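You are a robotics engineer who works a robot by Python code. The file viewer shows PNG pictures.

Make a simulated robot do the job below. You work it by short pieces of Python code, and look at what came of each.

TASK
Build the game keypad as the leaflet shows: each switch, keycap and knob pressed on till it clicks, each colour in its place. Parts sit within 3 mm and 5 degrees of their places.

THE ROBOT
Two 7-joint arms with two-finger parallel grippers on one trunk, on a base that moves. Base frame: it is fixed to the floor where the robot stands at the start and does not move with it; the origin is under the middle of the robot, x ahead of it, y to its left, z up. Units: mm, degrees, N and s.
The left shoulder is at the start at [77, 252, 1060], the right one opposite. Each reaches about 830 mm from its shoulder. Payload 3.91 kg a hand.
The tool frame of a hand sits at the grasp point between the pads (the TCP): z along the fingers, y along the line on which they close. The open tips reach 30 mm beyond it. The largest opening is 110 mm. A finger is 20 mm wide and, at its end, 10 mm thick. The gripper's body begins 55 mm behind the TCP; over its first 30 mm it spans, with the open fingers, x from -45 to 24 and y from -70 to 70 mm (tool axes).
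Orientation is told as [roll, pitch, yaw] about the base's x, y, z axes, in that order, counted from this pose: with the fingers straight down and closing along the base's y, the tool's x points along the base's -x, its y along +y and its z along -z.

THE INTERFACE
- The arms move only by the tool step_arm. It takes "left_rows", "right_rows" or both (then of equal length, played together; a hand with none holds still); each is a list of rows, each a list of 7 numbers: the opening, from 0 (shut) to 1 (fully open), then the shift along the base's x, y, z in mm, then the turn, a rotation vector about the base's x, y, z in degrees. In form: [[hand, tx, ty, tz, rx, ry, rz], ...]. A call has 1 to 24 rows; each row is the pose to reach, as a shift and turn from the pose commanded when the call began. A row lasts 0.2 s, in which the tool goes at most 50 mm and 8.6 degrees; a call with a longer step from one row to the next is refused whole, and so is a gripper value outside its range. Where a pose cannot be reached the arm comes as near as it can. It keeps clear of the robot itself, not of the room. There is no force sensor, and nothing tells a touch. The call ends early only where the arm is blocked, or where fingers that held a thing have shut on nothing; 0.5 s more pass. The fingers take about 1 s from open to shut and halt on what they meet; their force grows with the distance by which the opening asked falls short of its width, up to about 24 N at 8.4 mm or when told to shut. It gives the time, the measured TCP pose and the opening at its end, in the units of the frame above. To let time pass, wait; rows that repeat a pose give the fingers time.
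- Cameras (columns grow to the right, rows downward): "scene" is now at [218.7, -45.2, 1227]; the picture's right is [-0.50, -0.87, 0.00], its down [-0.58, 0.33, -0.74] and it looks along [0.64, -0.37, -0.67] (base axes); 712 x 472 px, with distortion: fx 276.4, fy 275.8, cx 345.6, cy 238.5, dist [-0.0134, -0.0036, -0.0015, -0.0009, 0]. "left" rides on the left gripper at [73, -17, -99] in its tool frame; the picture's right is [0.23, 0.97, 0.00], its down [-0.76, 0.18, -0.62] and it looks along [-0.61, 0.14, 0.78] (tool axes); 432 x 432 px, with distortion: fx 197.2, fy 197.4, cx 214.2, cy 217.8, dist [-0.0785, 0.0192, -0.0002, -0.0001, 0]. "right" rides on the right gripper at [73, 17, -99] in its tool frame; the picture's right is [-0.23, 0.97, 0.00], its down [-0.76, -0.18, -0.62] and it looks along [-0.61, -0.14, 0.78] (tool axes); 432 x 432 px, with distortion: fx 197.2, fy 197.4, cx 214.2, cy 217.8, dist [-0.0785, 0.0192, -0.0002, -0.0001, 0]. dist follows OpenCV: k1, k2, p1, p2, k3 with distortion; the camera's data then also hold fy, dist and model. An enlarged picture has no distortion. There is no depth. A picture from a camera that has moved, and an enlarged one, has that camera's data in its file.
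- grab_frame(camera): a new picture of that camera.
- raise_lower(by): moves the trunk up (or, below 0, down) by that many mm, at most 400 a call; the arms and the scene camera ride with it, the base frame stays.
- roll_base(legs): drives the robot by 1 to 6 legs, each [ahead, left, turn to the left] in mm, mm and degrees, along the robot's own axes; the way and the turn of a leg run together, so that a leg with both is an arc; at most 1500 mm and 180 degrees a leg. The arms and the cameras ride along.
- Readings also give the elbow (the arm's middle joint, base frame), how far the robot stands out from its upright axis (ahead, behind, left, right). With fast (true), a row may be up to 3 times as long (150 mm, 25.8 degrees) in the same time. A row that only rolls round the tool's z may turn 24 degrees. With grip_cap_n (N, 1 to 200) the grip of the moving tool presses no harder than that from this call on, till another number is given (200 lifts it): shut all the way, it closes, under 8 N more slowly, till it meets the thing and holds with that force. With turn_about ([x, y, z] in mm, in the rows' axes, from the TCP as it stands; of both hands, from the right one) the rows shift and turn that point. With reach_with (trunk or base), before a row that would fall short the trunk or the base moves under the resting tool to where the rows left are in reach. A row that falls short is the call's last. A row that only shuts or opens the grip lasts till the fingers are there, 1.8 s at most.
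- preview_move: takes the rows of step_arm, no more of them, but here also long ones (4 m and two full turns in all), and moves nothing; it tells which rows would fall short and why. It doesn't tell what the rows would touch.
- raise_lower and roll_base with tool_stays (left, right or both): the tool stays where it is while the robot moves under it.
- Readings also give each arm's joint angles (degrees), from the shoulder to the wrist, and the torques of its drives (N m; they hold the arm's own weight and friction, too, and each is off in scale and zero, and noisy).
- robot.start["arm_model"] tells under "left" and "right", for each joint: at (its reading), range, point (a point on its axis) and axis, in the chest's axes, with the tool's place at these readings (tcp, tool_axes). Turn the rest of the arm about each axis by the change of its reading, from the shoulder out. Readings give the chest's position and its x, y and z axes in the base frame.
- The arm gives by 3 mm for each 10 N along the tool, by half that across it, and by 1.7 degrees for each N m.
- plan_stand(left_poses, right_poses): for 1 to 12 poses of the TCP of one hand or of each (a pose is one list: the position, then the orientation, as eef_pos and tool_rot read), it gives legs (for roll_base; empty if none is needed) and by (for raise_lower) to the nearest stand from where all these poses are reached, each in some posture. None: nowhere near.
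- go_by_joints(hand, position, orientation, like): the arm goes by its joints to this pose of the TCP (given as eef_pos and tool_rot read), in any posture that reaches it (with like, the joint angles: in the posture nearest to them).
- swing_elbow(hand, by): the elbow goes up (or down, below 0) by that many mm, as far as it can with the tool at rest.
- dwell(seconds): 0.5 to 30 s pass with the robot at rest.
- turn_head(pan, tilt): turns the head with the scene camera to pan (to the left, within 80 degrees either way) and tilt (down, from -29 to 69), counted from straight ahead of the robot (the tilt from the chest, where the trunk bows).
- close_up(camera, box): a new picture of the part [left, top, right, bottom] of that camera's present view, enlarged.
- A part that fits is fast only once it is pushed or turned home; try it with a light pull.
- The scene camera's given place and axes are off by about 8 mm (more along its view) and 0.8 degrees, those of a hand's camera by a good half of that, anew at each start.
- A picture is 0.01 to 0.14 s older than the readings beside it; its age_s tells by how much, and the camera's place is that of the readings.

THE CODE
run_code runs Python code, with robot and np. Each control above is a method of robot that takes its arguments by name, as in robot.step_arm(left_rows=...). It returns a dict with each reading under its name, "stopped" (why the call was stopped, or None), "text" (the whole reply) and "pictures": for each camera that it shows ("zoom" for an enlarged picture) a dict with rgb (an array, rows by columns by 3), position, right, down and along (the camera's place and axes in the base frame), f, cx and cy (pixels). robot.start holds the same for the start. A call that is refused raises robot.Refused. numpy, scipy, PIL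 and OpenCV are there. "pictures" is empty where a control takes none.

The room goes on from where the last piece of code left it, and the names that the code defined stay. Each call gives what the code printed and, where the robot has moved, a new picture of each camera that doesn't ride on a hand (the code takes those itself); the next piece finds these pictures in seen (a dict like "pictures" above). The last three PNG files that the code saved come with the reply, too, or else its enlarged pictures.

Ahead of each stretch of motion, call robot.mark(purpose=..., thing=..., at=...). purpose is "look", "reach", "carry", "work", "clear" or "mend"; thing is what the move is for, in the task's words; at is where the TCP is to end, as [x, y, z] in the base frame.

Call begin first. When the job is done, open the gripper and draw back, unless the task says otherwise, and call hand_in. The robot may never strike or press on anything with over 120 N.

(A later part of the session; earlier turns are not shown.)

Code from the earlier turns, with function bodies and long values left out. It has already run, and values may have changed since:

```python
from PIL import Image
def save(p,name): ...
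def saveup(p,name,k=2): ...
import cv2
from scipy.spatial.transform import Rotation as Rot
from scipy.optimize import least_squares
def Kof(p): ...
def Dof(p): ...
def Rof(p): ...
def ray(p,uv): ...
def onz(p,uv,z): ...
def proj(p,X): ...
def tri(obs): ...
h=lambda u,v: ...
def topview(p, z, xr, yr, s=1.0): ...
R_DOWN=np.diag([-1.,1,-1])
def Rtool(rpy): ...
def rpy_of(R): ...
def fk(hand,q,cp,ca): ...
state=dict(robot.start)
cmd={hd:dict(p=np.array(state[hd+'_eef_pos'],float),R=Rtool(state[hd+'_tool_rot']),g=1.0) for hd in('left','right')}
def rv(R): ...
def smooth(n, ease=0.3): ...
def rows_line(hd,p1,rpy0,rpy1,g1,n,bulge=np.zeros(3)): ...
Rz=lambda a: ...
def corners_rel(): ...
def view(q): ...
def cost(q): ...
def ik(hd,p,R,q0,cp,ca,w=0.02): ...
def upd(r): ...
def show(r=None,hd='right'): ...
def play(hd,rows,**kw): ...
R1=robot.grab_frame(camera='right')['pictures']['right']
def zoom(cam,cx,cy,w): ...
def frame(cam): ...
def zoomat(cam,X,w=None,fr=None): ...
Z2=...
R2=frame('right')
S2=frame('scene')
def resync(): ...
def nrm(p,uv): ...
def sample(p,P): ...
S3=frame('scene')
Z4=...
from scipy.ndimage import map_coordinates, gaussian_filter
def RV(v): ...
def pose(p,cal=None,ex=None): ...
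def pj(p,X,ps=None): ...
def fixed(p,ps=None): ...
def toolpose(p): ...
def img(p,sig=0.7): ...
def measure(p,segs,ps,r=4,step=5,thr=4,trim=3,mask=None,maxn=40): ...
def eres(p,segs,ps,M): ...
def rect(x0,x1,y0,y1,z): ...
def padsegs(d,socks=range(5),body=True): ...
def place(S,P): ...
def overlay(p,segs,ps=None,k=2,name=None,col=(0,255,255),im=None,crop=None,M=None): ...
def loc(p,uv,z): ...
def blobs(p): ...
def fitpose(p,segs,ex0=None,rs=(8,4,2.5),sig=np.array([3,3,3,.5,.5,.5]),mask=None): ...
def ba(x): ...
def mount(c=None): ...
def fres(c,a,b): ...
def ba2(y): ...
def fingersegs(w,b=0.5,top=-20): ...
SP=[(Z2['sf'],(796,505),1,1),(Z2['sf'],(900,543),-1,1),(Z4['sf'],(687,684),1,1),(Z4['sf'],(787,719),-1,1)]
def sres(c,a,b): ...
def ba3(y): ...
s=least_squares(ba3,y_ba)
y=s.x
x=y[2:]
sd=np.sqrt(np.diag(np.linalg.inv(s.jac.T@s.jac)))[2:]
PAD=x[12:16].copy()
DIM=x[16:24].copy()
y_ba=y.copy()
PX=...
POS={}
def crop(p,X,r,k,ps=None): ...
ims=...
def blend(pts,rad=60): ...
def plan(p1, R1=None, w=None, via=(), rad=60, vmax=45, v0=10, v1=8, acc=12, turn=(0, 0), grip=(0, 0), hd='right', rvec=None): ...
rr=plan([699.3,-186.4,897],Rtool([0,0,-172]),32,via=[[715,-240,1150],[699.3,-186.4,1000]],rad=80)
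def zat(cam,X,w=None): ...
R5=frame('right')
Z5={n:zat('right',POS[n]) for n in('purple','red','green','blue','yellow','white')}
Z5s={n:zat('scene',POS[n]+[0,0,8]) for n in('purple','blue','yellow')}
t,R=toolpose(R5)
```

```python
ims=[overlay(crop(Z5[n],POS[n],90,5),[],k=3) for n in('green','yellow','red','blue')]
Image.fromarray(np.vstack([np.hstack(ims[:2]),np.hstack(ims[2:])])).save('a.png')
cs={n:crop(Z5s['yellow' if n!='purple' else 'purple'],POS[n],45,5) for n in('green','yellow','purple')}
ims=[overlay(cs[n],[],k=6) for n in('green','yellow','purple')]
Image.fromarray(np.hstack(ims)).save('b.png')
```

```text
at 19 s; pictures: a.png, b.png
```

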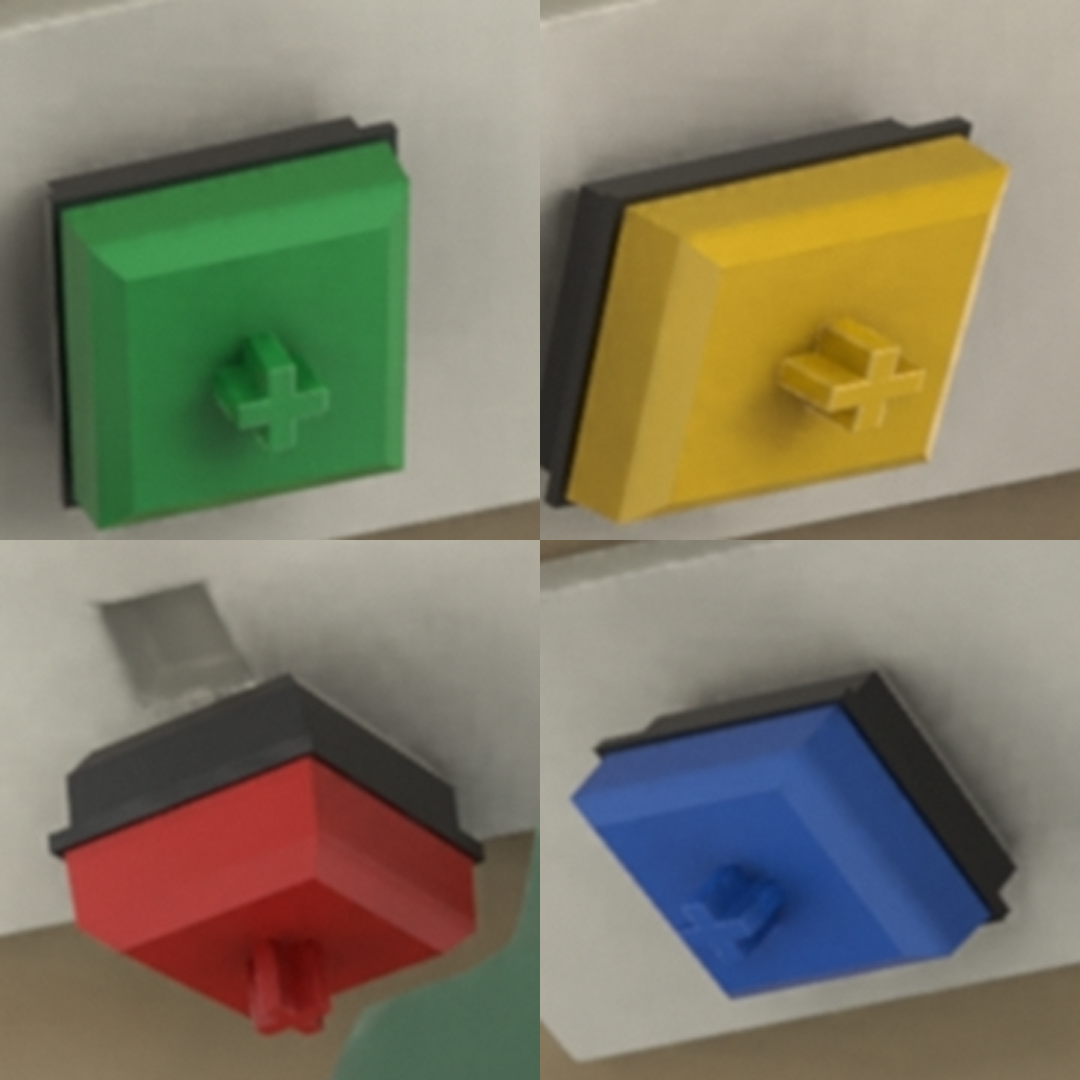

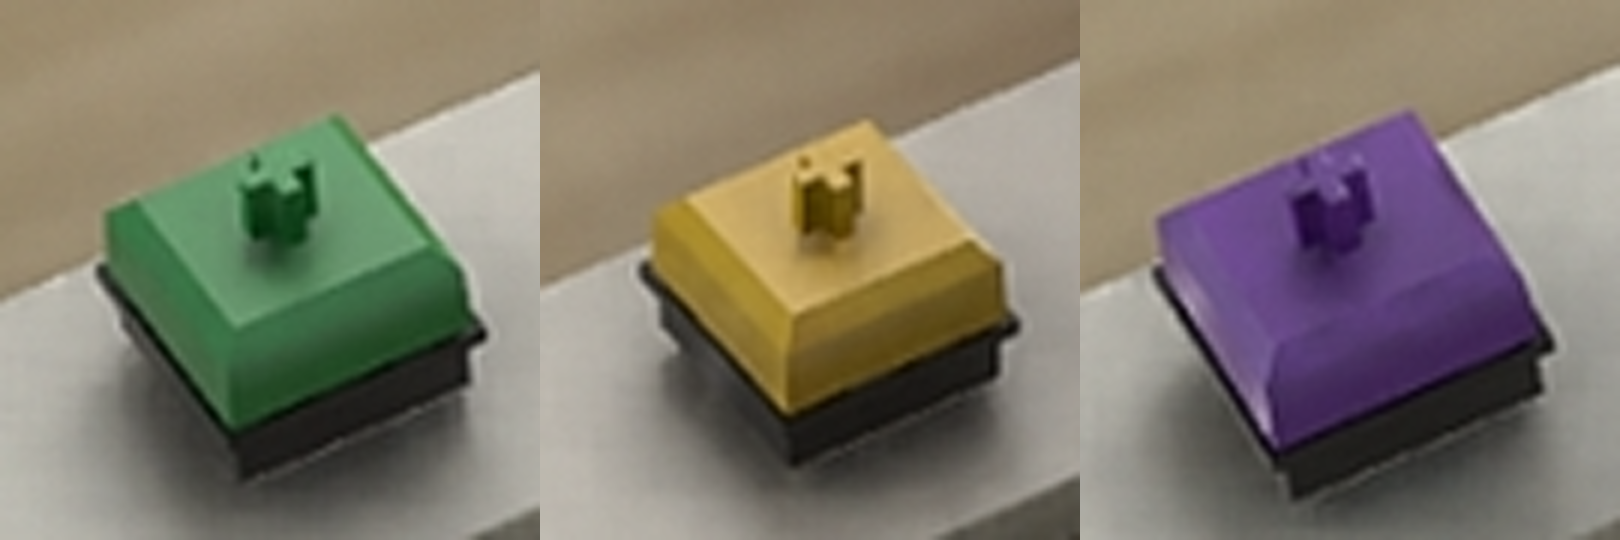

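```python
hc={n:crop(Z5[n],POS[n],90,5) for n in('green','yellow','red','blue')}
sc=dict(cs);sc.update({n:crop(Z4['ssw1'],POS[n],45,5) for n in('red','blue')})
def PT(s,k,ox=0,oy=0):
    out=[]
    for t in s.split(';'):
        a=t.split();out.append((int(a[0][0]),{'+':1,'-':-1,'0':0}[a[0][1]],{'+':1,'-':-1,'0':0}[a[0][2]],(float(a[1])-ox+.5)/k-.5,(float(a[2])-oy+.5)/k-.5))
    return np.array(out)
OB=[('green',hc['green'],PT('6++ 125 280;6+- 387 226;6-+ 133 517;6-- 386 466;5+- 408 177;5-- 404 468;5-+ 100 529;5++ 93 243;4++ 62 210;4+- 388 140;4-+ 72 498;2+- 394 122;3-+ 65 508;1+- 351 118;1++ 49 185;700 283 406',3)),
('yellow',hc['yellow'],PT('6++ 722 267;6+- 984 213;6-+ 665 509;5++ 691 236;5+- 1009 166;5-- 930 461;5-+ 619 523;4++ 627 208;4+- 960 136;4-+ 567 499;2+- 962 117;3+- 972 123;3-+ 554 508;1+- 890 119;1++ 585 186;700 877 388',3,540)),
('red',hc['red'],PT('6+- 315 878;5+- 318 838;4+- 309 755;0+- 290 675;6++ 122 952;5++ 78 925;4++ 65 850;3++ 53 853;2++ 50 837;1++ 68 775;0++ 95 751;6-- 443 951;5-- 477 929;4-- 472 858;3-- 484 861;2-- 483 845;1-- 455 788;700 290 1015',3,0,540)),
('blue',hc['blue'],PT('6+- 775 785;6++ 598 826;6-- 905 955;6-+ 730 995;5++ 572 799;5+- 797 753;5-- 950 955;4+- 836 705;4++ 607 755;4-- 989 915;1-- 1015 866',3,540,540)),
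('purple',Z5['purple'],PT('6++ 302 442;6+- 467 408;6-- 506 560;5+- 479 379;5-- 525 556;5-+ 333 596;4++ 280 391;4+- 484 347;2++ 273 381;2+- 488 335;3-- 535 536;1++ 290 369;1+- 480 328;700 406 522',2)),
('green',sc['green'],PT('6-+ 237 327;6++ 137 197;6+- 327 114;6-- 430 243;5++ 105 215;5-- 463 268;4-+ 230 429;4++ 107 262;4-- 470 321;1-- 468 382;1-+ 245 478;700 279 175',6)),
('yellow',sc['yellow'],PT('6-+ 796 316;6++ 686 195;6+- 866 119;6-- 973 238;5++ 654 213;5-- 1003 262;4-+ 787 414;4-- 1005 315;4++ 652 260;1-- 997 373;1-+ 795 467;700 830 170',6,540)),
('purple',sc['purple'],PT('6-+ 1287 342;5++ 1158 220;5-- 1525 278;4-+ 1278 447;4-- 1540 332;1-- 1544 390;1-+ 1295 498;700 1328 178',6,1080)),
('red',sc['red'],PT('6+- 358 615;6++ 130 745;6-+ 268 955;6-- 495 820;4-+ 252 1012;4-- 524 838;4++ 90 760;5+- 362 593;5-+ 255 990;700 325 768',6,0,540)),
('blue',sc['blue'],PT('6-+ 688 893;6-- 945 783;6+- 877 618;6++ 625 727;4-+ 697 1005;4-- 1020 868;5++ 597 738;5+- 912 604;5-+ 674 940;700 768 703',6,540,540))]
names=['purple','green','yellow','blue','red']
def levels(d): h0,z0,h1,z1,h2,z3,h4,h5,z5,h6,z6,z7=d;return np.array([(h0,z0),(h1,z1),(h2,0),(h2,z3),(h4,z3),(h5,z5),(h6,z6),(0,z7)])
def cam2tool(ps):
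    mt,mR=mount();R=ps[1]@mR.T;return ps[0]-R@mt,R
FS=[((614,485),-1,-1),((838,391),-1,1),((781,317),1,1)]
def unpack(x):
    L=levels(x[:12]);PS={}
    for i,n in enumerate(names[:4]): PS[n]=(np.r_[x[12+3*i:14+3*i],x[24]],Rz(x[14+3*i]))
    PS['red']=(x[25:28],RV(x[28:31]));return L,PS,x[31:37]
def f(x):
    L,PS,ex=unpack(x);r=[]
    for n,p,T in OB:
        l=L[T[:,0].astype(int)];X=np.c_[T[:,1]*l[:,0],T[:,2]*l[:,0],l[:,1]]@PS[n][1].T+PS[n][0]
        r.append((pj(p,X,pose(p,ex=ex if p['cam']=='right' else None))-T[:,3:]).ravel()/.7)
    t,R=cam2tool(pose(R5,ex=ex))
    r+=[(pj(Z5s['purple'],t+R@[sx*9.7,sy*17.3,30])-h(*uv))/.7 for uv,sx,sy in FS]
    return np.r_[np.concatenate(r),ex/[1.5,1.5,1.5,.2,.2,.2]]
x0=np.r_[6,-5,7,-4,7.8,1,7.4,7.1,4.8,6,6.6,10.2,np.concatenate([[*POS[n][:2],8] for n in names[:4]]),841,POS['red']-[0,0,3],[10,-22,20],np.zeros(6)]
s=least_squares(f,x0,loss='soft_l1');SWL,SWP,ex5=unpack(s.x)
print(SWL.T,np.sqrt(np.mean(s.fun**2)),ex5)
for n in names: print(n,SWP[n][0],Rot.from_matrix(SWP[n][1]).as_euler('xyz',degrees=True))
t,R=cam2tool(pose(R5,ex=ex5));print('tool',t,rpy_of(R),'plain',cam2tool(pose(R5))[0])
```

```text
[[ 5.92  6.94  7.79  7.79  7.32  7.05  5.81  0.  ]
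 [-5.02 -3.54  0.    0.83  0.83  4.99  6.4  10.02]] 0.9757895825602356 [ 2.19 -1.38 -1.16 -0.12 -0.1  -0.09]
purple [ 698.24 -185.91  842.35] [0.   0.   8.29]
green [ 706.59 -244.85  842.35] [0.   0.   7.89]
yellow [ 714.27 -305.57  842.35] [0.   0.   8.06]
blue [680.65 -68.42 842.35] [0.   0.   8.51]
red [ 681.45 -132.62  844.81] [ -0.92 -33.95  18.19]
tool [ 700.36 -188.06  897.55] [  -0.28   -0.03 -171.78] plain [ 698.93 -185.95  897.36]
at 19 s; pictures: none, as the robot has not moved
```

```python
d=SWP['purple'][0]+[0,0,31.4]-t;tgt=cmd['right']['p']+d;print(d,tgt)
robot.mark(purpose='reach',thing='purple switch',at=[float(a) for a in tgt])
rr=plan(tgt,via=[tgt+[0,0,12]],rad=8,vmax=14);print(len(rr))
r=play('right',rr);show()
def planes_frustum(h0,z0,h1,z1):
    N=[(0,0,-1,-z0),(0,0,1,z1)];k=(h0-h1)/(z1-z0);nn=np.hypot(1,k)
    for a,b in((1,0),(-1,0),(0,1),(0,-1)): N.append((a/nn,b/nn,k/nn,(h0+k*z0)/nn))
    return np.array(N,float)
def planes_box(x0,x1,y0,y1,z0,z1): return np.array([(1,0,0,x1),(-1,0,0,-x0),(0,1,0,y1),(0,-1,0,-y0),(0,0,1,z1),(0,0,-1,-z0)],float)
def xf_pl(N,P): n=N[:,:3]@P[1].T;return np.c_[n,N[:,3]+n@P[0]]
def stack_solids(L): return [planes_frustum(*L[i],*L[i+1]) for i in range(len(L)-1) if L[i+1][1]-L[i][1]>.05]
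def finger_solids(w,m=.4):
    out=[]
    for s_ in(-1,1):
        for th,z0,z1 in((10.5,8,30+m),(16,-60,10)):
            a,b=sorted((s_*(w/2+.6-m),s_*(w/2+th+m)));out.append(planes_box(-9.7-m,9.7+m,a,b,z0,z1))
    return out
def hidden(X,o,sol,eps=.04):
    D=o-X;hid=np.zeros(len(X),bool)
    for N in sol:
        num=(N[:,3]-eps)[None]-X@N[:,:3].T;den=D@N[:,:3].T;den=np.where(np.abs(den)<1e-9,1e-9,den);tt=num/den
        hid|=np.maximum(np.where(den<0,tt,-9).max(1),0)<np.minimum(np.where(den>0,tt,9).min(1),1)
    return hid
def vis(segs,P,o,sol,n=24):
    segs=np.asarray(segs,float);out=[];u=np.linspace(0,1,n)
    if not len(segs): return np.zeros((0,2,3))
    X=segs[:,0,None]+(segs[:,1]-segs[:,0])[:,None]*u[None,:,None]
    ok=~hidden(X.reshape(-1,3)@P[1].T+P[0],o,sol).reshape(len(segs),n)
    for x,k in zip(X,ok):
        e=np.diff(np.r_[0,k.astype(int),0])
        for a,b in zip(np.where(e==1)[0],np.where(e==-1)[0]):
            if b-a>=3: out.append((x[a],x[b-1]))
    return np.array(out).reshape(-1,2,3)
def stack_edges(L,P=None,o=None,always=()):
    # all ring and corner edges; with a camera place: only the outline edges and the rings in 'always'
    cn=[(1,1),(-1,1),(-1,-1),(1,-1)];V=np.array([[(a*h_,b*h_,z) for a,b in cn] for h_,z in L]);n=len(L);S=[]
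    if o is not None:
        ol=(o-P[0])@P[1];F=np.zeros((n+1,4),bool);F[0]=ol[2]<L[0][1];F[n]=ol[2]>L[-1][1]
        for i in range(n-1):
            for j in range(4): F[i+1,j]=np.cross(V[i,(j+1)%4]-V[i,j],V[i+1,j]-V[i,j])@(ol-V[i,j])>0
    for i in range(n):
        for j in range(4):
            if o is None or F[i,j]!=F[i+1,j] or (i in always and F[i,j]): S.append((V[i,j],V[i,(j+1)%4]))
            if i<n-1 and (o is None or F[i+1,j]!=F[i+1,j-1]): S.append((V[i,j],V[i+1,j]))
    return np.array(S)
W_=lambda S,P:np.asarray(S)@P[1].T+P[0]
SW=dict(L=SWL[:7],body=SWL[4:7],sol=stack_solids(SWL[:7])+[planes_box(-2.3,2.3,-2.3,2.3,6.4,10.3)],always=(2,))
def pair(X,w=72):
    return zat('right',X,w),zat('scene',X)
def show2(items,name='a.png',H=560):
    ims=[]
    for p,ps,X,rmm,layers in items:
        rp=int(rmm*p['f']/((X-ps[0])@ps[1][:,2]));c=crop(p,X,rp,1,ps);k=H/(2*rp);im=cv2.resize(c['rgb'],(H,H),interpolation=cv2.INTER_CUBIC)
        for S,col in layers: overlay(c,S,ps,k=k,im=im,col=col)
        ims.append(im)
    Image.fromarray(np.hstack(ims)).save(name)
H6,S6=pair(SWP['purple'][0]+[0,0,3])
P=SWP['purple'];ph=pose(H6,ex=ex5);T=cam2tool(ph);print(T[0],(P[0]-T[0])@T[1])
def layers(model,P,T,w,o,extra=()):
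    sol=[xf_pl(N,P) for N in model['sol']]+[xf_pl(N,T) for N in finger_solids(w,0)]+list(extra)
    return [(W_(vis(stack_edges(model['L']),P,o,sol),P),(0,255,255)),(W_(vis(fingersegs(w,.6,5)*[.97,1,1],T,o,sol),T),(255,255,0))]
show2([(p,ps,P[0]+[0,0,3],24,layers(SW,P,T,33.3,ps[0])) for p,ps in((H6,ph),(S6,pose(S6)))])
```

```text
[ -2.12   2.15 -23.81] [ 697.18 -184.25  873.19]
3
t 20.1 stop None | pos [695.1, -182.7, 874.2] rot [-0.1, 0.1, -171.8] w 32.9 
   q [127.2, 24.6, -96.5, 82.6, -85.2, 86.1, 54.3] tq [22.85, -0.49, 8.62, -0.55, -0.13, 0.01, -0.07] 
   cmd [ 697.18 -184.25  873.19] [   0.    0. -172.] chest [166.6, -108.0, 1070.2] base [107.0, -114.2, 5.0]
[ 697.37 -186.58  873.47] [ 0.95 -0.43 31.13]
at 20 s; pictures: scene, a.png
```

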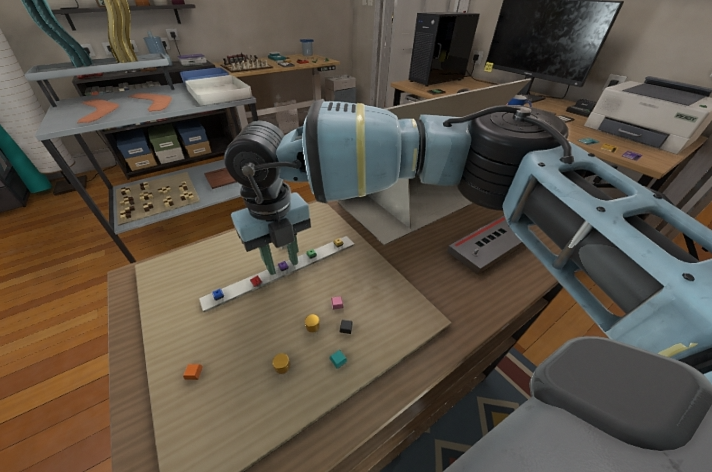

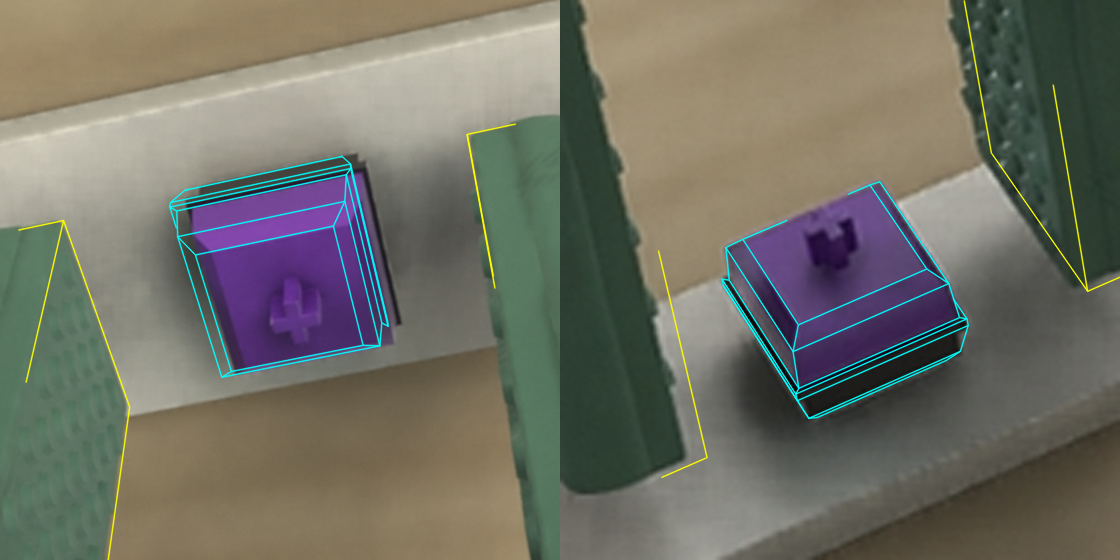

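```python
def grads(p):
    if '_gx' not in p:
        g=img(p);g=np.stack([g.mean(-1)*.7,(g[...,0]-g[...,1])*1.2,(g[...,2]-.5*(g[...,0]+g[...,1]))*1.2],-1)
        p['_gx']=gaussian_filter(np.gradient(g,axis=1),(.6,.6,0));p['_gy']=gaussian_filter(np.gradient(g,axis=0),(.6,.6,0))
    return p['_gx'],p['_gy']
def coarse(p,segs,ps,R):
    gx,gy=grads(p);H,W=gx.shape[:2];C=[];N=[]
    for a,b in pj(p,segs,ps):
        L=np.linalg.norm(b-a)
        if L<3: continue
        d=(b-a)/L;ss=np.linspace(1,L-1,int(min(40,max(2,L/2))));C.append(a+ss[:,None]*d);N.append(np.tile([-d[1],d[0]],(len(ss),1)))
    if not C: return np.zeros(2)
    C=np.vstack(C);N=np.vstack(N);ok=(C[:,0]>0)&(C[:,0]<W)&(C[:,1]>0)&(C[:,1]<H);C=C[ok];N=N[ok]
    sh=np.stack(np.meshgrid(np.arange(-R,R+1),np.arange(-R,R+1)),-1).reshape(-1,2)
    Q=(C[None]+sh[:,None]).round().astype(int);u=Q[...,0].clip(0,W-1);v=Q[...,1].clip(0,H-1)
    sc=np.sqrt(np.linalg.norm(gx[v,u]*N[None,:,0,None]+gy[v,u]*N[None,:,1,None],axis=-1)).sum(1)
    return sh[sc.argmax()].astype(float)
def meas2(p,segs,ps,r,shift=None,chroma=False,thr=3):
    q=dict(p);q['_g']=img(p)
    if chroma:
        if '_c' not in p: g=img(p);p['_c']=np.stack([g.mean(-1)*.35,(g[...,0]-g[...,1])*1.2,(g[...,2]-.5*(g[...,0]+g[...,1]))*1.2],-1)
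        q['_g']=p['_c']
    if shift is not None: q['cx']=p['cx']+shift[0];q['cy']=p['cy']+shift[1]
    return measure(q,segs,ps,r,step=3,thr=thr,trim=2,maxn=25) if len(segs) else np.zeros((0,4))
def tipsegs(T,o,w):
    ol=(o-T[0])@T[1];S=[];sx=np.sign(ol[0])
    for s_ in(-1,1):
        yi=s_*(w/2+.6)
        S.append(((sx*9.7,yi+s_*.5,30),(sx*9.7,yi+s_*6,30)))
        if (ol[1]-yi)*s_<0: S+=[((9.7,yi,30),(-9.7,yi,30)),((-sx*9.7,yi,30),(-sx*9.7,yi,-5))]
        else: S+=[((sx*9.7,yi,30),(sx*9.7,yi,-5))]
    return np.array(S)
def dP(P,d): return (P[0]+d[:3],RV(d[3:6])@P[1])
def soft(r,c=1.): return np.sign(r)*np.sqrt(c*c*np.log1p(r*r/(c*c)))
def solve(hp,sp,model,P0,w,T0=None,held=False,sigP=(3,3,3,.1,.1,3),sigT=(2,2,2,.15,.15,.15),pad=None,occ=(),R0=(22,9),chroma=True,name='a.png',rmm=24,fing=True,verbose=True):
    # hp: hand pictures (first shows the part); P0: part pose in the world, or in the tool if held; pad: list of free sockets
    hp=hp if isinstance(hp,list) else [hp]
    T0=T0 or cam2tool(pose(hp[0]));mt,mR=mount();x=np.zeros(18)
    def un(x):
        T=dP(T0,x[:6]);Pl=dP(P0,x[6:12]);P=(T[0]+T[1]@Pl[0],T[1]@Pl[1]) if held else Pl
        return T,P,(T[0]+T[1]@mt,T[1]@mR),pose(sp,ex=x[12:18])
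    PP=(PAD[:3],Rz(PAD[3]));sig=np.r_[sigT,sigP,[1.5,1.5,1.5,.05,.05,.1] if pad is not None else [1e-3]*6]
    for it,r in enumerate((3.5,3.5,2.5,2)):
        T,P,ph,psn=un(x);G=[]
        sol=([xf_pl(N,P) for N in model['sol']] if model else [])+list(occ);fs=[xf_pl(N,T) for N in finger_solids(w,.8 if it<2 else .5)]
        for i,p in enumerate(hp+[sp]):
            ps=psn if p is sp else ph;Rr=R0[1] if p is sp else R0[0];gs=[]
            if model and (p is sp or i==0):
                E=model['edges'](P,ps[0]) if 'edges' in model else stack_edges(model['body'],P,ps[0],model['always'])
                gs.append(('P',vis(E,P,ps[0],sol+fs,n=model.get('n',24)),P,chroma,1.))
            if p is sp and fing: gs.append(('T',vis(tipsegs(T,ps[0],w),T,ps[0],[N+[0,0,0,.6] for N in sol]+[xf_pl(N,T) for N in finger_solids(w,0)]),T,True,2.))
            if pad is not None: gs.append(('K',vis(padsegs(DIM,pad),PP,ps[0],[N+[0,0,0,.8] for N in sol+fs+[xf_pl(planes_box(-45,24,-72,72,-120,-54),T)]],n=60),PP,False,1.))
            for kind,S,X,ch,sg in gs:
                if not len(S): continue
                shf=coarse(p,W_(S,X),ps,Rr if it==0 else 4) if it<2 else None
                M=meas2(p,W_(S,X),ps,r,shf,ch)
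                if len(M): G.append((p,kind,S,M,sg))
        def res(x,split=False):
            T,P,ph,psn=un(x);F={'P':P,'T':T,'K':PP}
            out=[eres(p,W_(S,F[k]),psn if p is sp else ph,M)/sg for p,k,S,M,sg in G]
            if split: return out
            e=np.concatenate(out);return np.r_[soft(e,3. if it==0 else .7),x/sig]
        s=least_squares(res,x);x=s.x
    T,P,ph,psn=un(x);Q=((P[0]-T[0])@T[1],T[1].T@P[1])
    if verbose:
        print(' fit',[(g[0]['cam'][0]+g[1],len(e),round(float(np.median(np.abs(e))*g[4]),2)) for g,e in zip(G,res(x,True))],'scene',x[12:15])
        print(' tool',T[0],rpy_of(T[1]),'tool-cmd',T[0]-hp[0]['cmd']['p'])
        if model: print(' part',P[0],Rot.from_matrix(P[1]).as_euler('xyz',degrees=True),'in tool',Q[0],rv(Q[1]@np.diag([1,-1,-1.])))
    if name:
        items=[]
        for p,ps in((hp[0],ph),(sp,psn)):
            F={'P':P,'T':T,'K':PP};ly=[(W_(S,F[k]),{'P':(0,255,255),'T':(255,255,0),'K':(255,0,255)}[k]) for q,k,S,M,sg in G if q is p]
            items.append((p,ps,P[0]+[0,0,1],rmm,ly))
        show2(items,name)
    return dict(T=T,P=P,Q=Q,ph=ph,ps=psn)
F6=solve(H6,S6,SW,SWP['purple'],33.3,T0=T)
```

```text
fit [('rP', 183, 0.27), ('sP', 62, 0.12), ('sT', 76, 0.69)] scene [ 0. -0.  0.]
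 tool [ 696.75 -185.18  874.39] [  -0.18   -0.06 -171.91] tool-cmd [-0.43 -0.93  1.2 ]
 part [ 697.56 -185.8   843.  ] [-0.02 -0.02  8.05] in tool [ 0.75  0.82 31.38] [-0.2   0.08  0.04]
at 20 s; pictures: a.png
```

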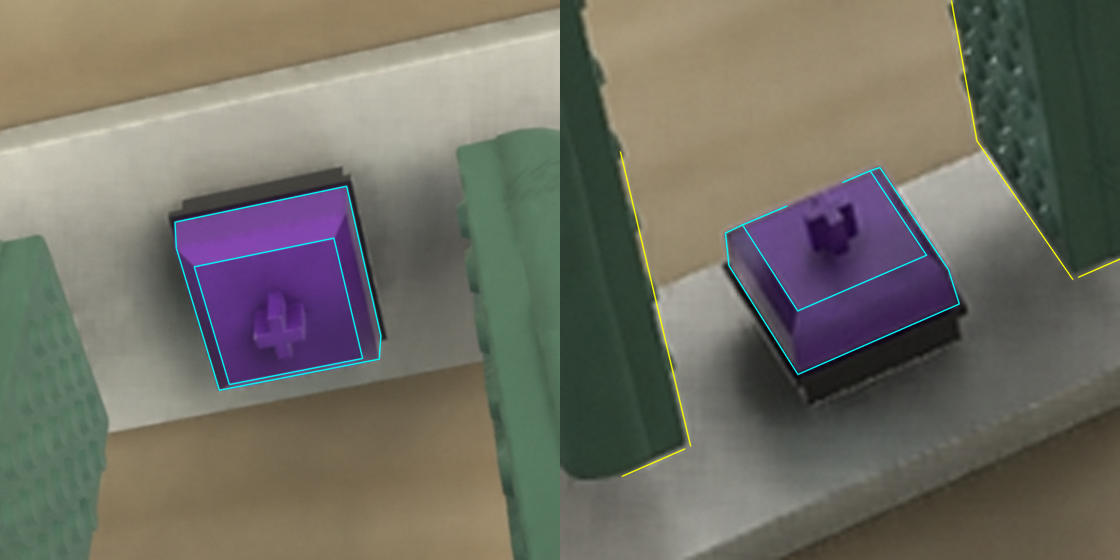

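```python
def grip(F,want,capN=15,yaw=0):
    d=F['T'][1]@(F['Q'][0]-np.array(want));d=[float(a) for a in d]
    g=cmd['right']['g']
    r=play('right',[[g-.04,*d,0,0,yaw],[0,*d,0,0,yaw]],grip_cap_n=capN);show();return r
grip(F6,[0,0,31.2])
H7,S7=pair(F6['P'][0]+[0,0,3])
F7=solve(H7,S7,SW,F6['P'],state['right_width'],sigP=(2,2,2,3,3,3),rmm=18)
```

```text
t 21.2 stop None | pos [697.2, -182.9, 874.0] rot [-0.1, 0.1, -171.8] w 13.6 
   q [127.1, 24.7, -96.4, 82.5, -85.2, 86.0, 54.2] tq [22.3, -0.45, 8.36, -0.73, -0.11, -0.11, 0.03] 
   cmd [ 698.04 -184.96  873.01] [   0.    0. -172.] chest [166.5, -108.0, 1070.2] base [107.0, -114.2, 5.0]
 fit [('rP', 102, 0.23), ('sP', 34, 0.22), ('sT', 61, 0.56)] scene [-0.  0.  0.]
 tool [ 696.99 -185.71  874.22] [  -0.07    0.02 -171.86] tool-cmd [-1.05 -0.75  1.21]
 part [ 697.37 -185.59  843.17] [ 0.54 -0.34  7.99] in tool [ 0.38 -0.03 31.04] [0.47 0.32 0.15]
at 21 s; pictures: scene, a.png
```

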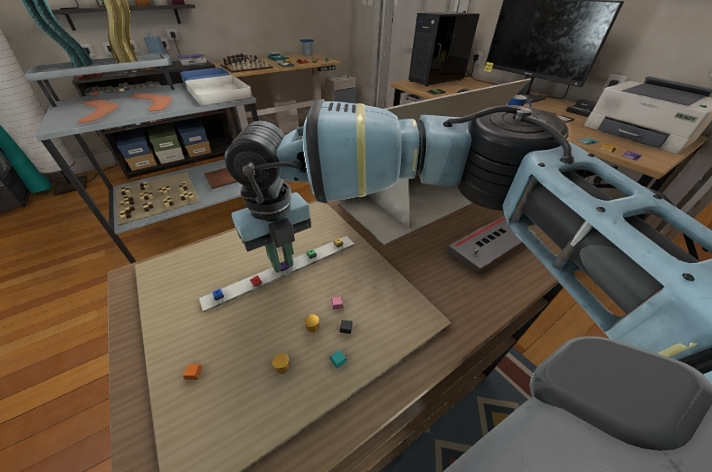

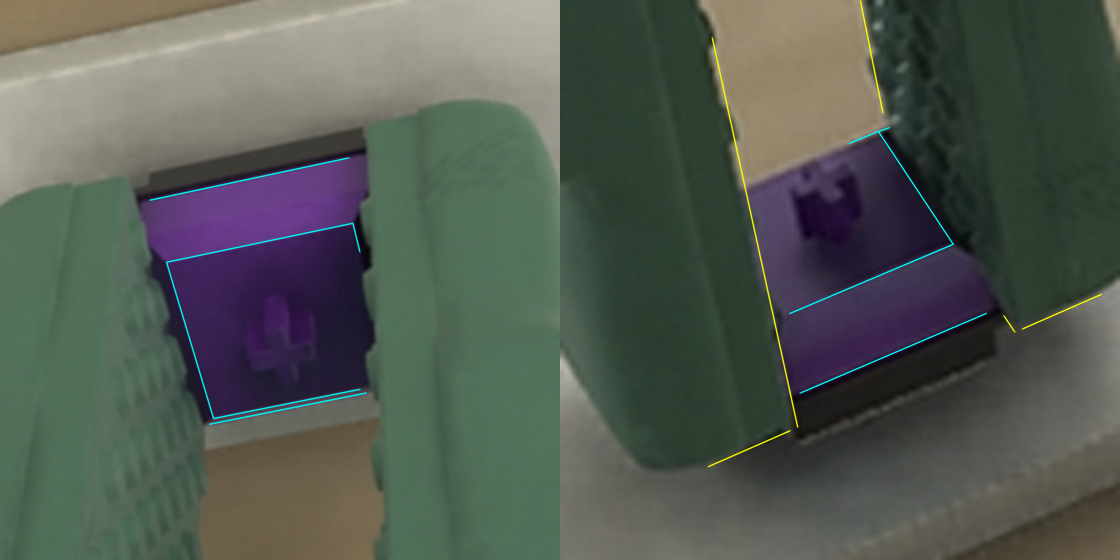

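```python
def padpt(x,y,z): return PAD[:3]+Rz(PAD[3])@np.array([x,y,z],float)
def sock(k,z=0): return padpt(0,(2-k)*DIM[7],z)
def go(rr,purpose,thing,**kw):
    for i in range(0,len(rr),24): pass
    assert len(rr)<=24,len(rr)
    pv=robot.preview_move(right_rows=rr)['text']
    assert pv.startswith('every row'),pv
    robot.mark(purpose=purpose,thing=thing,at=[round(float(a),1) for a in cmd['right']['p']+np.array(rr[-1][1:4])])
    r=play('right',rr,**kw);show();return r
c=cmd['right']['p'];tgt=sock(0,46)
rr=plan(tgt,Rtool([0,0,98.1]),via=[c+[0,0,45],[595,-320,935],tgt+[0,0,42]],rad=70,turn=(15,15),v0=6)
print(len(rr));go(rr,'carry','purple switch')
def padshots():
    mt=mount();fr=frame('right');u,v=pj(fr,[0,0,31],mt)
    return [zoom('right',u,v-4,72),zoom('right',u,v-55,230)],zat('scene',sock(2,5))
H8,S8=padshots();saveup(H8[1],'b.png',1.5);save(S8,'c.png')
F8=solve(H8,S8,SW,F7['Q'],13.6,held=True,sigP=(.3,.2,.3,1,1,.5),pad=range(5),rmm=26)
```

```text
15
t 24.5 stop None | pos [590.7, -568.8, 889.8] rot [0.4, -0.1, 98.2] w 13.5 
   q [132.0, 82.9, -97.2, 104.1, -88.1, 92.3, 108.0] tq [11.58, -1.67, 8.61, 0.51, -0.18, -0.12, 0.0] 
   cmd [ 589.23 -567.92  888.41] [ 0.   0.  98.1] chest [166.7, -108.0, 1070.1] base [107.0, -114.1, 5.0]
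 fit [('rP', 96, 0.3), ('rK', 186, 0.35), ('rK', 328, 0.25), ('sP', 30, 0.22), ('sT', 58, 0.64), ('sK', 235, 0.16)] scene [ 0.82  0.44 -0.38]
 tool [ 591.71 -570.36  889.08] [ 0.39 -0.15 97.94] tool-cmd [ 2.48 -2.45  0.67]
 part [ 591.61 -570.31  857.45] [  0.13   0.17 -82.22] in tool [ 0.02 -0.12 31.63] [ 0.52 -0.02  0.15]
at 25 s; pictures: scene, b.png, c.png, a.png
```

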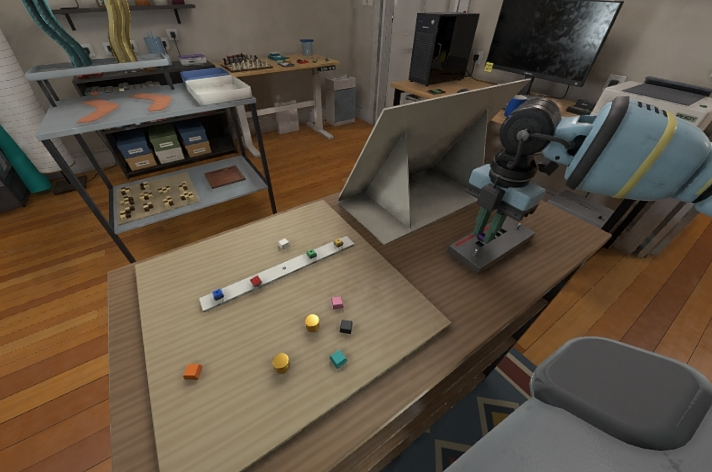

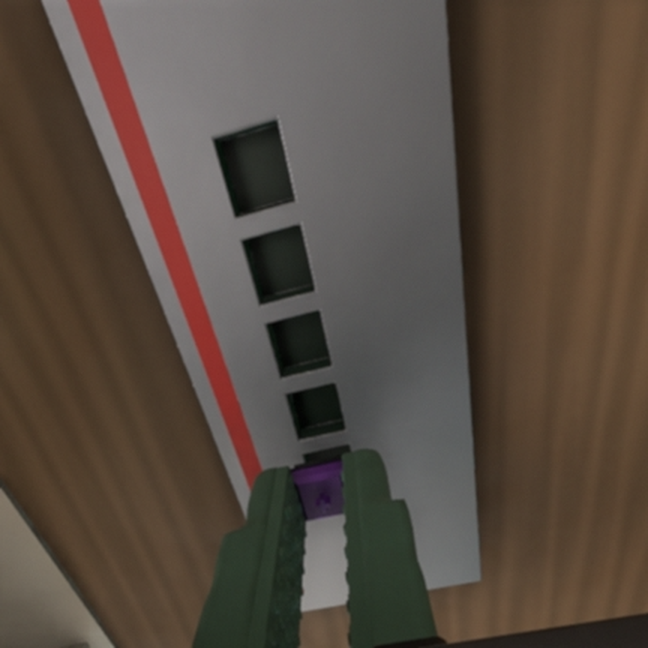

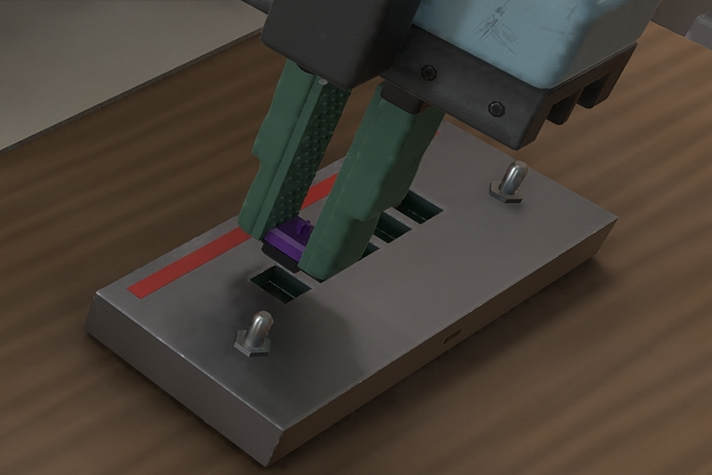

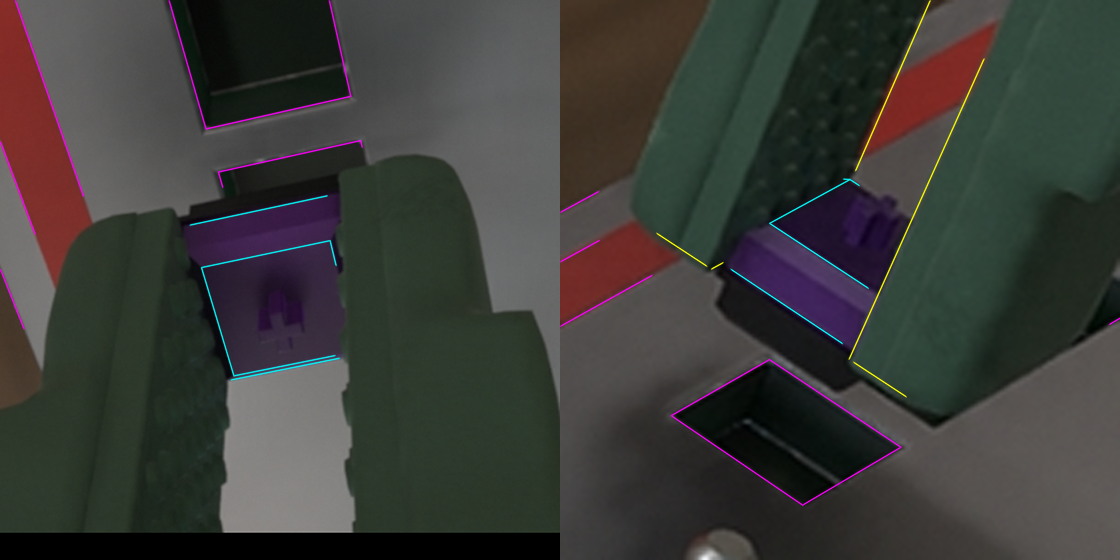

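```python
def yawerr(P,ref=None):
    y=Rot.from_matrix(P[1]).as_euler('xyz',degrees=True)[2];return ((PAD[3] if ref is None else ref)-y+45)%90-45
def toward(F,X,rot=True,sym=False):
    # command that puts the held part's origin at X, upright and square to the keypad
    T,P=F['T'],F['P'];dr=np.zeros(3)
    if rot:
        zt=-T[1][:,2];zp=P[1][:,2];zz=.6*zt+.4*zp if np.degrees(np.arccos(min(1,zt@zp)))<1.2 else zp
        dr=np.degrees(np.cross(zz,[0,0,1.]));dr[2]=0 if sym else .5*(yawerr(P)+yawerr((0,T[1]@R_DOWN)))
    D=RV(dr);return cmd['right']['p']+(X-D@(P[0]-T[0]))-T[0],D@cmd['right']['R']
def rel(F,X): e=(F['P'][0]-X)@Rz(PAD[3]);print(' part - place (across, along, up):',e,'yaw',round(-yawerr(F['P']),2));return e
tgt,R1_=toward(F8,sock(0,6.5))
rr=plan(tgt,R1_,via=[tgt+[0,0,3]],rad=3,vmax=6);go(rr,'carry','purple switch')
H9,S9=padshots()
F9=solve(H9,S9,SW,F8['Q'],13.6,held=True,sigP=(.3,.2,.3,1,1,.5),pad=range(5),rmm=20);rel(F9,sock(0));
```

```text
t 25.4 stop None | pos [587.5, -564.2, 880.6] rot [-0.2, 0.2, 98.2] w 13.5 
   q [131.1, 83.5, -97.5, 105.6, -89.0, 90.8, 108.8] tq [11.78, -1.62, 8.92, 0.63, -0.1, 0.01, 0.11] 
   cmd [ 586.74 -565.45  879.87] [-0.18  0.16 98.34] chest [166.6, -108.0, 1070.1] base [107.0, -114.2, 5.0]
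 fit [('rP', 96, 0.28), ('rK', 154, 0.49), ('rK', 342, 0.22), ('sP', 30, 0.25), ('sT', 58, 0.64), ('sK', 169, 0.15)] scene [ 0.75  0.44 -0.27]
 tool [ 588.24 -567.62  880.61] [ 0.05  0.1  98.04] tool-cmd [ 1.5  -2.18  0.74]
 part [ 588.37 -567.58  848.84] [  0.58   0.09 -82.08] in tool [-0.08 -0.16 31.76] [ 0.63 -0.19  0.12]
 part - place (across, along, up): [-0.8   0.45  6.43] yaw -0.18
at 25 s; pictures: scene, a.png
```

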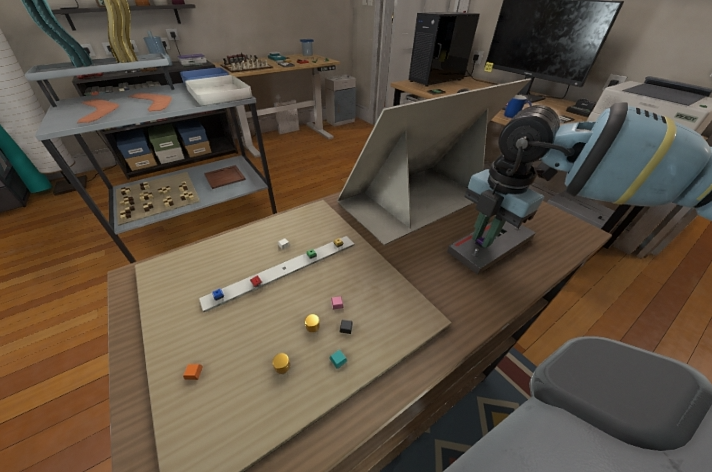

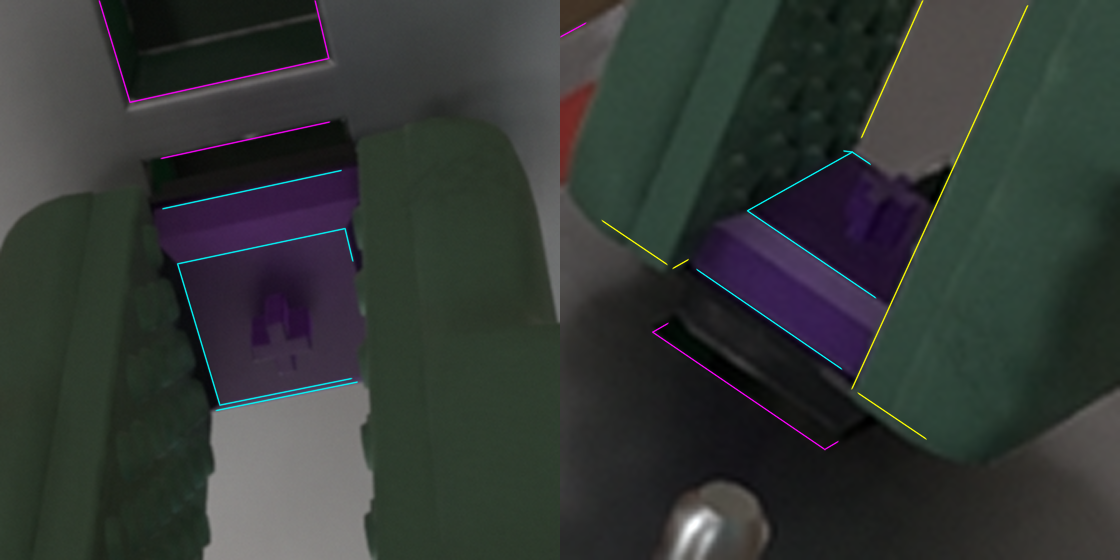

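```python
def push(F,X,over,steps,gain=.8,g=None):
    d=X-F['P'][0];g=cmd['right']['g'] if g is None else g
    return [[g,float(d[0]*gain),float(d[1]*gain),float(z),0,0,0] for z in np.r_[-.8,np.linspace(-.8,d[2]-over,steps+1)[1:]]]
go(push(F9,sock(0),1.0,3),'work','purple switch')
H10,S10=padshots()
F10=solve(H10,S10,SW,F9['Q'],13.6,held=True,sigP=(.5,.2,.6,1.5,1.5,.5),pad=range(1,5),rmm=20);rel(F10,sock(0));
```

```text
t 26.5 stop None | pos [587.2, -565.8, 875.3] rot [-0.4, 0.2, 98.2] w 13.5 
   q [130.4, 83.5, -97.7, 105.6, -89.3, 89.8, 108.7] tq [9.18, -0.88, 7.46, 0.26, -0.12, 0.1, -0.03] 
   cmd [ 587.43 -565.71  872.43] [-0.18  0.16 98.34] chest [166.3, -107.6, 1070.1] base [107.0, -114.1, 5.0]
 fit [('rP', 93, 0.29), ('rK', 123, 0.59), ('rK', 340, 0.24), ('sP', 30, 0.16), ('sT', 59, 0.66), ('sK', 153, 0.15)] scene [ 0.63  0.4  -0.19]
 tool [ 588.77 -567.75  875.45] [-0.24  0.21 98.01] tool-cmd [ 1.34 -2.04  3.01]
 part [ 589.08 -567.83  843.81] [  1.13  -0.02 -82.06] in tool [ 0.01 -0.17 31.64] [ 0.89 -0.19  0.08]
 part - place (across, along, up): [-0.13  0.1   1.4 ] yaw -0.16
at 27 s; pictures: scene, a.png
```

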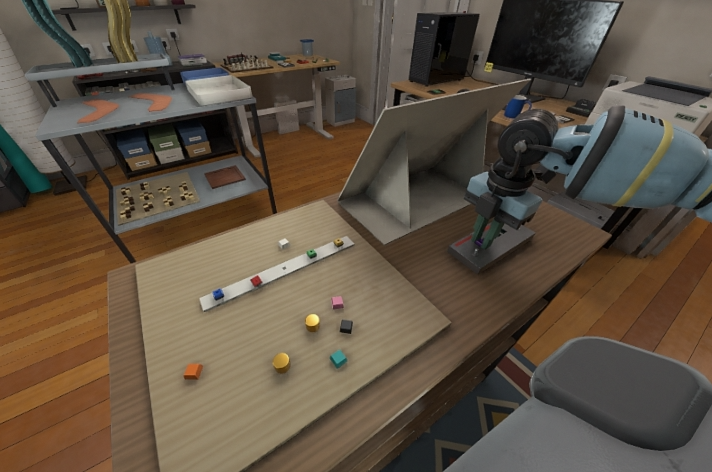

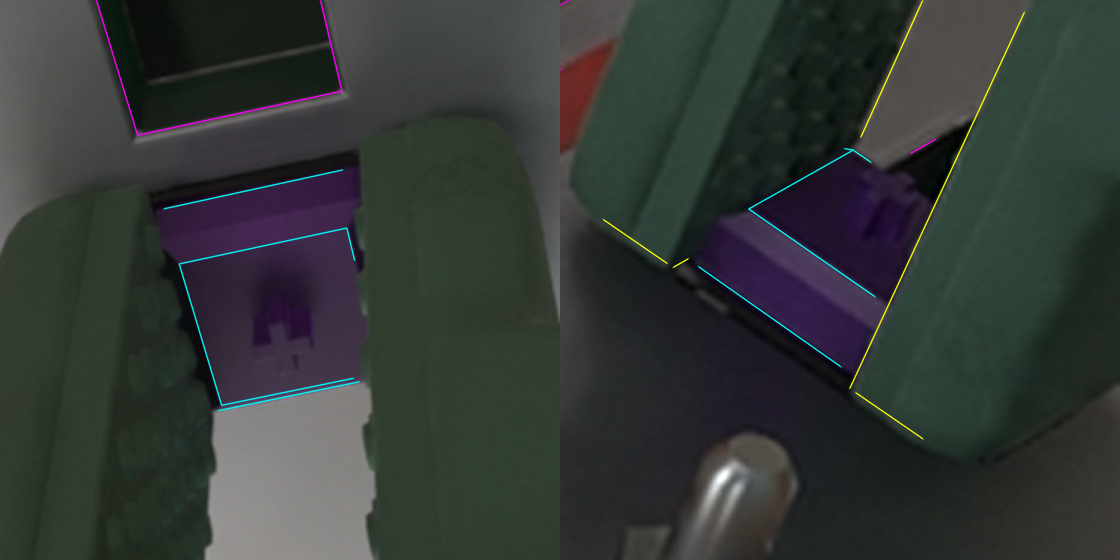

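```python
def dz(zs,g=None,xy=(0,0)):
    g=cmd['right']['g'] if g is None else g
    return [[float(g),float(xy[0]),float(xy[1]),float(z),0,0,0] for z in zs]
def force(ref):
    s=state;p,R,pts,ax=fk('right',s['right_joint angles'],np.array(s['chest position']),s['chest axes'])
    J=np.cross(ax,p+R@[0,0,30]-pts)/1000;dt=np.array(s['right_joint torques'])-np.array(ref['state']['right_joint torques'])
    wv=1/np.array([.5,.4,.3,.25,.1,.1,.08]);F=np.linalg.lstsq(J*wv[:,None],dt*wv,rcond=None)[0];print(' force on the part',F);return F
go(dz([-2,-4]),'work','purple switch',grip_cap_n=24);force(S9)
H11,S11=padshots()
F11=solve(H11,S11,SW,F10['Q'],state['right_width'],held=True,sigP=(.5,.2,.6,1.5,1.5,.5),pad=range(1,5),rmm=20);rel(F11,sock(0));
```

```text
t 27.1 stop None | pos [587.4, -566.1, 874.5] rot [-0.5, 0.4, 98.2] w 13.5 
   q [130.2, 83.6, -97.6, 105.6, -89.5, 89.5, 108.7] tq [6.45, -1.82, 5.16, 0.58, 0.16, 0.18, 0.0] 
   cmd [ 587.43 -565.71  868.43] [-0.18  0.16 98.34] chest [166.3, -107.5, 1070.2] base [107.0, -114.2, 5.0]
 force on the part [ -0.83   0.59 -11.7 ]
 fit [('rP', 91, 0.3), ('rK', 118, 0.62), ('rK', 341, 0.22), ('sP', 30, 0.16), ('sT', 59, 0.92), ('sK', 149, 0.16)] scene [ 0.48  0.21 -0.07]
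 tool [ 588.95 -567.93  874.58] [-0.39  0.21 97.99] tool-cmd [ 1.52 -2.22  6.15]
 part [ 589.35 -567.95  842.9 ] [  0.93   0.06 -82.12] in tool [-0.04 -0.17 31.69] [ 0.54 -0.27  0.11]
 part - place (across, along, up): [ 0.11 -0.05  0.48] yaw -0.22
at 27 s; pictures: scene, a.png
```

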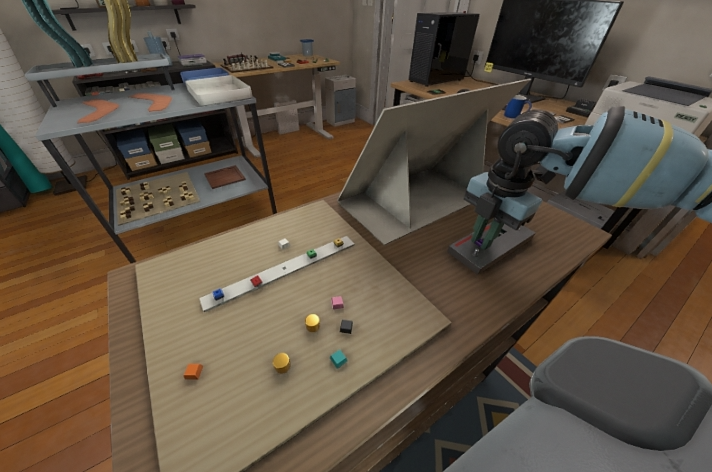

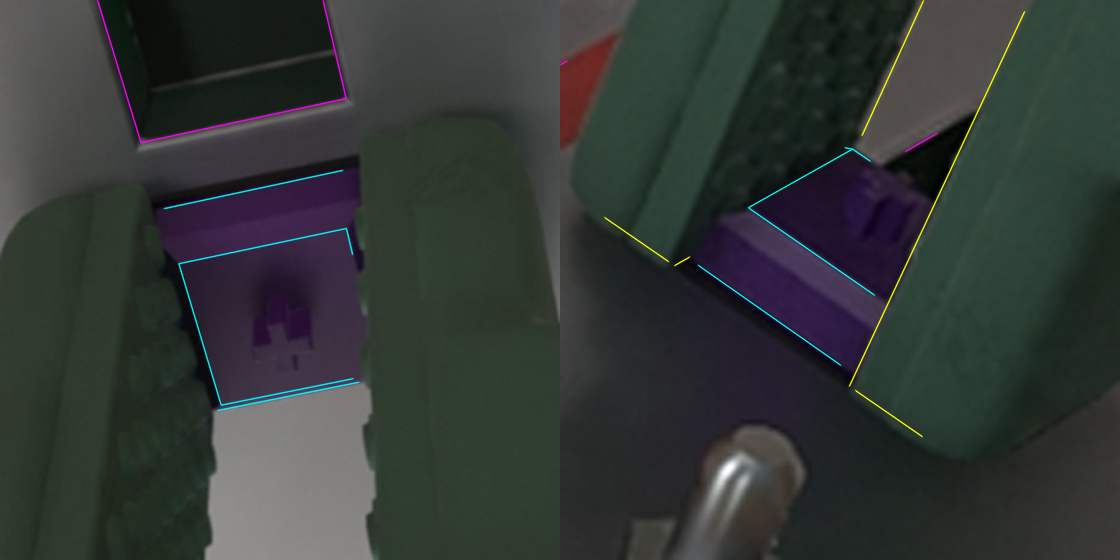

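```python
go(dz([-1.5,-3]),'work','purple switch');force(S9)
H12,S12=padshots()
F12=solve(H12,S12,SW,F11['Q'],state['right_width'],held=True,sigP=(.5,.2,.6,1.5,1.5,.5),pad=range(1,5),rmm=20,name=None);rel(F12,sock(0));
Image.new('RGB',(8,8)).save('a.png')
```

```text
t 27.7 stop None | pos [587.3, -566.1, 874.5] rot [-0.6, 0.4, 98.2] w 13.5 
   q [130.0, 83.6, -97.5, 105.6, -89.6, 89.3, 108.7] tq [3.48, -2.01, 2.72, 1.34, 0.17, -0.07, 0.0] 
   cmd [ 587.43 -565.71  865.43] [-0.18  0.16 98.34] chest [165.9, -105.6, 1070.5] base [107.0, -114.2, 5.0]
 force on the part [  0.08   1.58 -19.9 ]
 fit [('rP', 91, 0.34), ('rK', 118, 0.64), ('rK', 342, 0.23), ('sP', 30, 0.16), ('sT', 60, 0.87), ('sK', 149, 0.15)] scene [ 0.48  0.27 -0.1 ]
 tool [ 588.85 -567.91  874.48] [-0.6   0.33 97.92] tool-cmd [ 1.42 -2.19  9.05]
 part [ 589.39 -567.97  842.88] [  1.1    0.03 -82.15] in tool [-0.05 -0.2  31.6 ] [ 0.5  -0.37  0.07]
 part - place (across, along, up): [ 0.15 -0.08  0.47] yaw -0.25
at 28 s; pictures: scene, a.png
```

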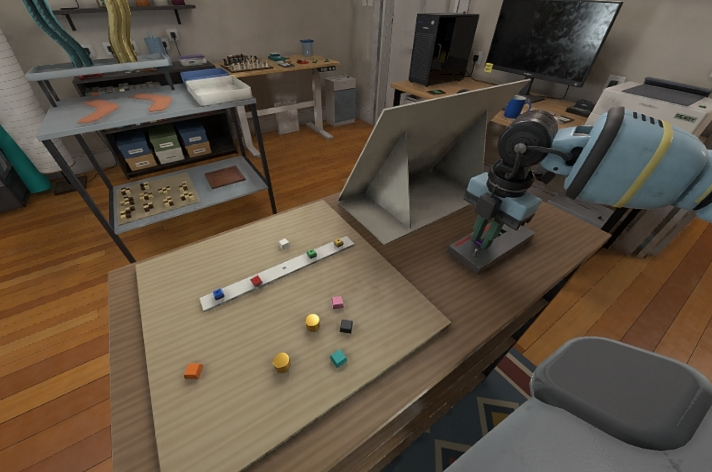

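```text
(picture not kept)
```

```python
go(dz([5,9,10.3]),'work','purple switch');force(S9)
H13,S13=padshots()
F13=solve(H13,S13,SW,F12['Q'],state['right_width'],held=True,sigP=(.5,.2,.6,1.5,1.5,.5),pad=range(1,5),rmm=20);rel(F13,sock(0));
```

```text
t 28.5 stop None | pos [587.4, -566.1, 874.5] rot [-0.2, 0.3, 98.2] w 13.5 
   q [129.9, 83.5, -97.2, 105.7, -89.4, 89.9, 108.8] tq [11.78, -1.27, 9.07, 1.5, 0.26, 0.52, 0.05] 
   cmd [ 587.43 -565.71  875.73] [-0.18  0.16 98.34] chest [167.6, -107.9, 1070.1] base [107.0, -114.2, 5.0]
 force on the part [-2.95  0.71  2.06]
 fit [('rP', 95, 0.31), ('rK', 121, 0.67), ('rK', 341, 0.23), ('sP', 30, 0.17), ('sT', 59, 0.84), ('sK', 152, 0.15)] scene [ 0.31 -0.06 -0.14]
 tool [ 589.11 -567.94  874.5 ] [-0.14  0.21 97.89] tool-cmd [ 1.68 -2.22 -1.24]
 part [ 589.38 -567.96  842.9 ] [  0.43   0.15 -82.25] in tool [-0.05 -0.19 31.6 ] [ 0.29 -0.37  0.14]
 part - place (across, along, up): [ 0.14 -0.07  0.49] yaw -0.34
at 29 s; pictures: scene, a.png
```

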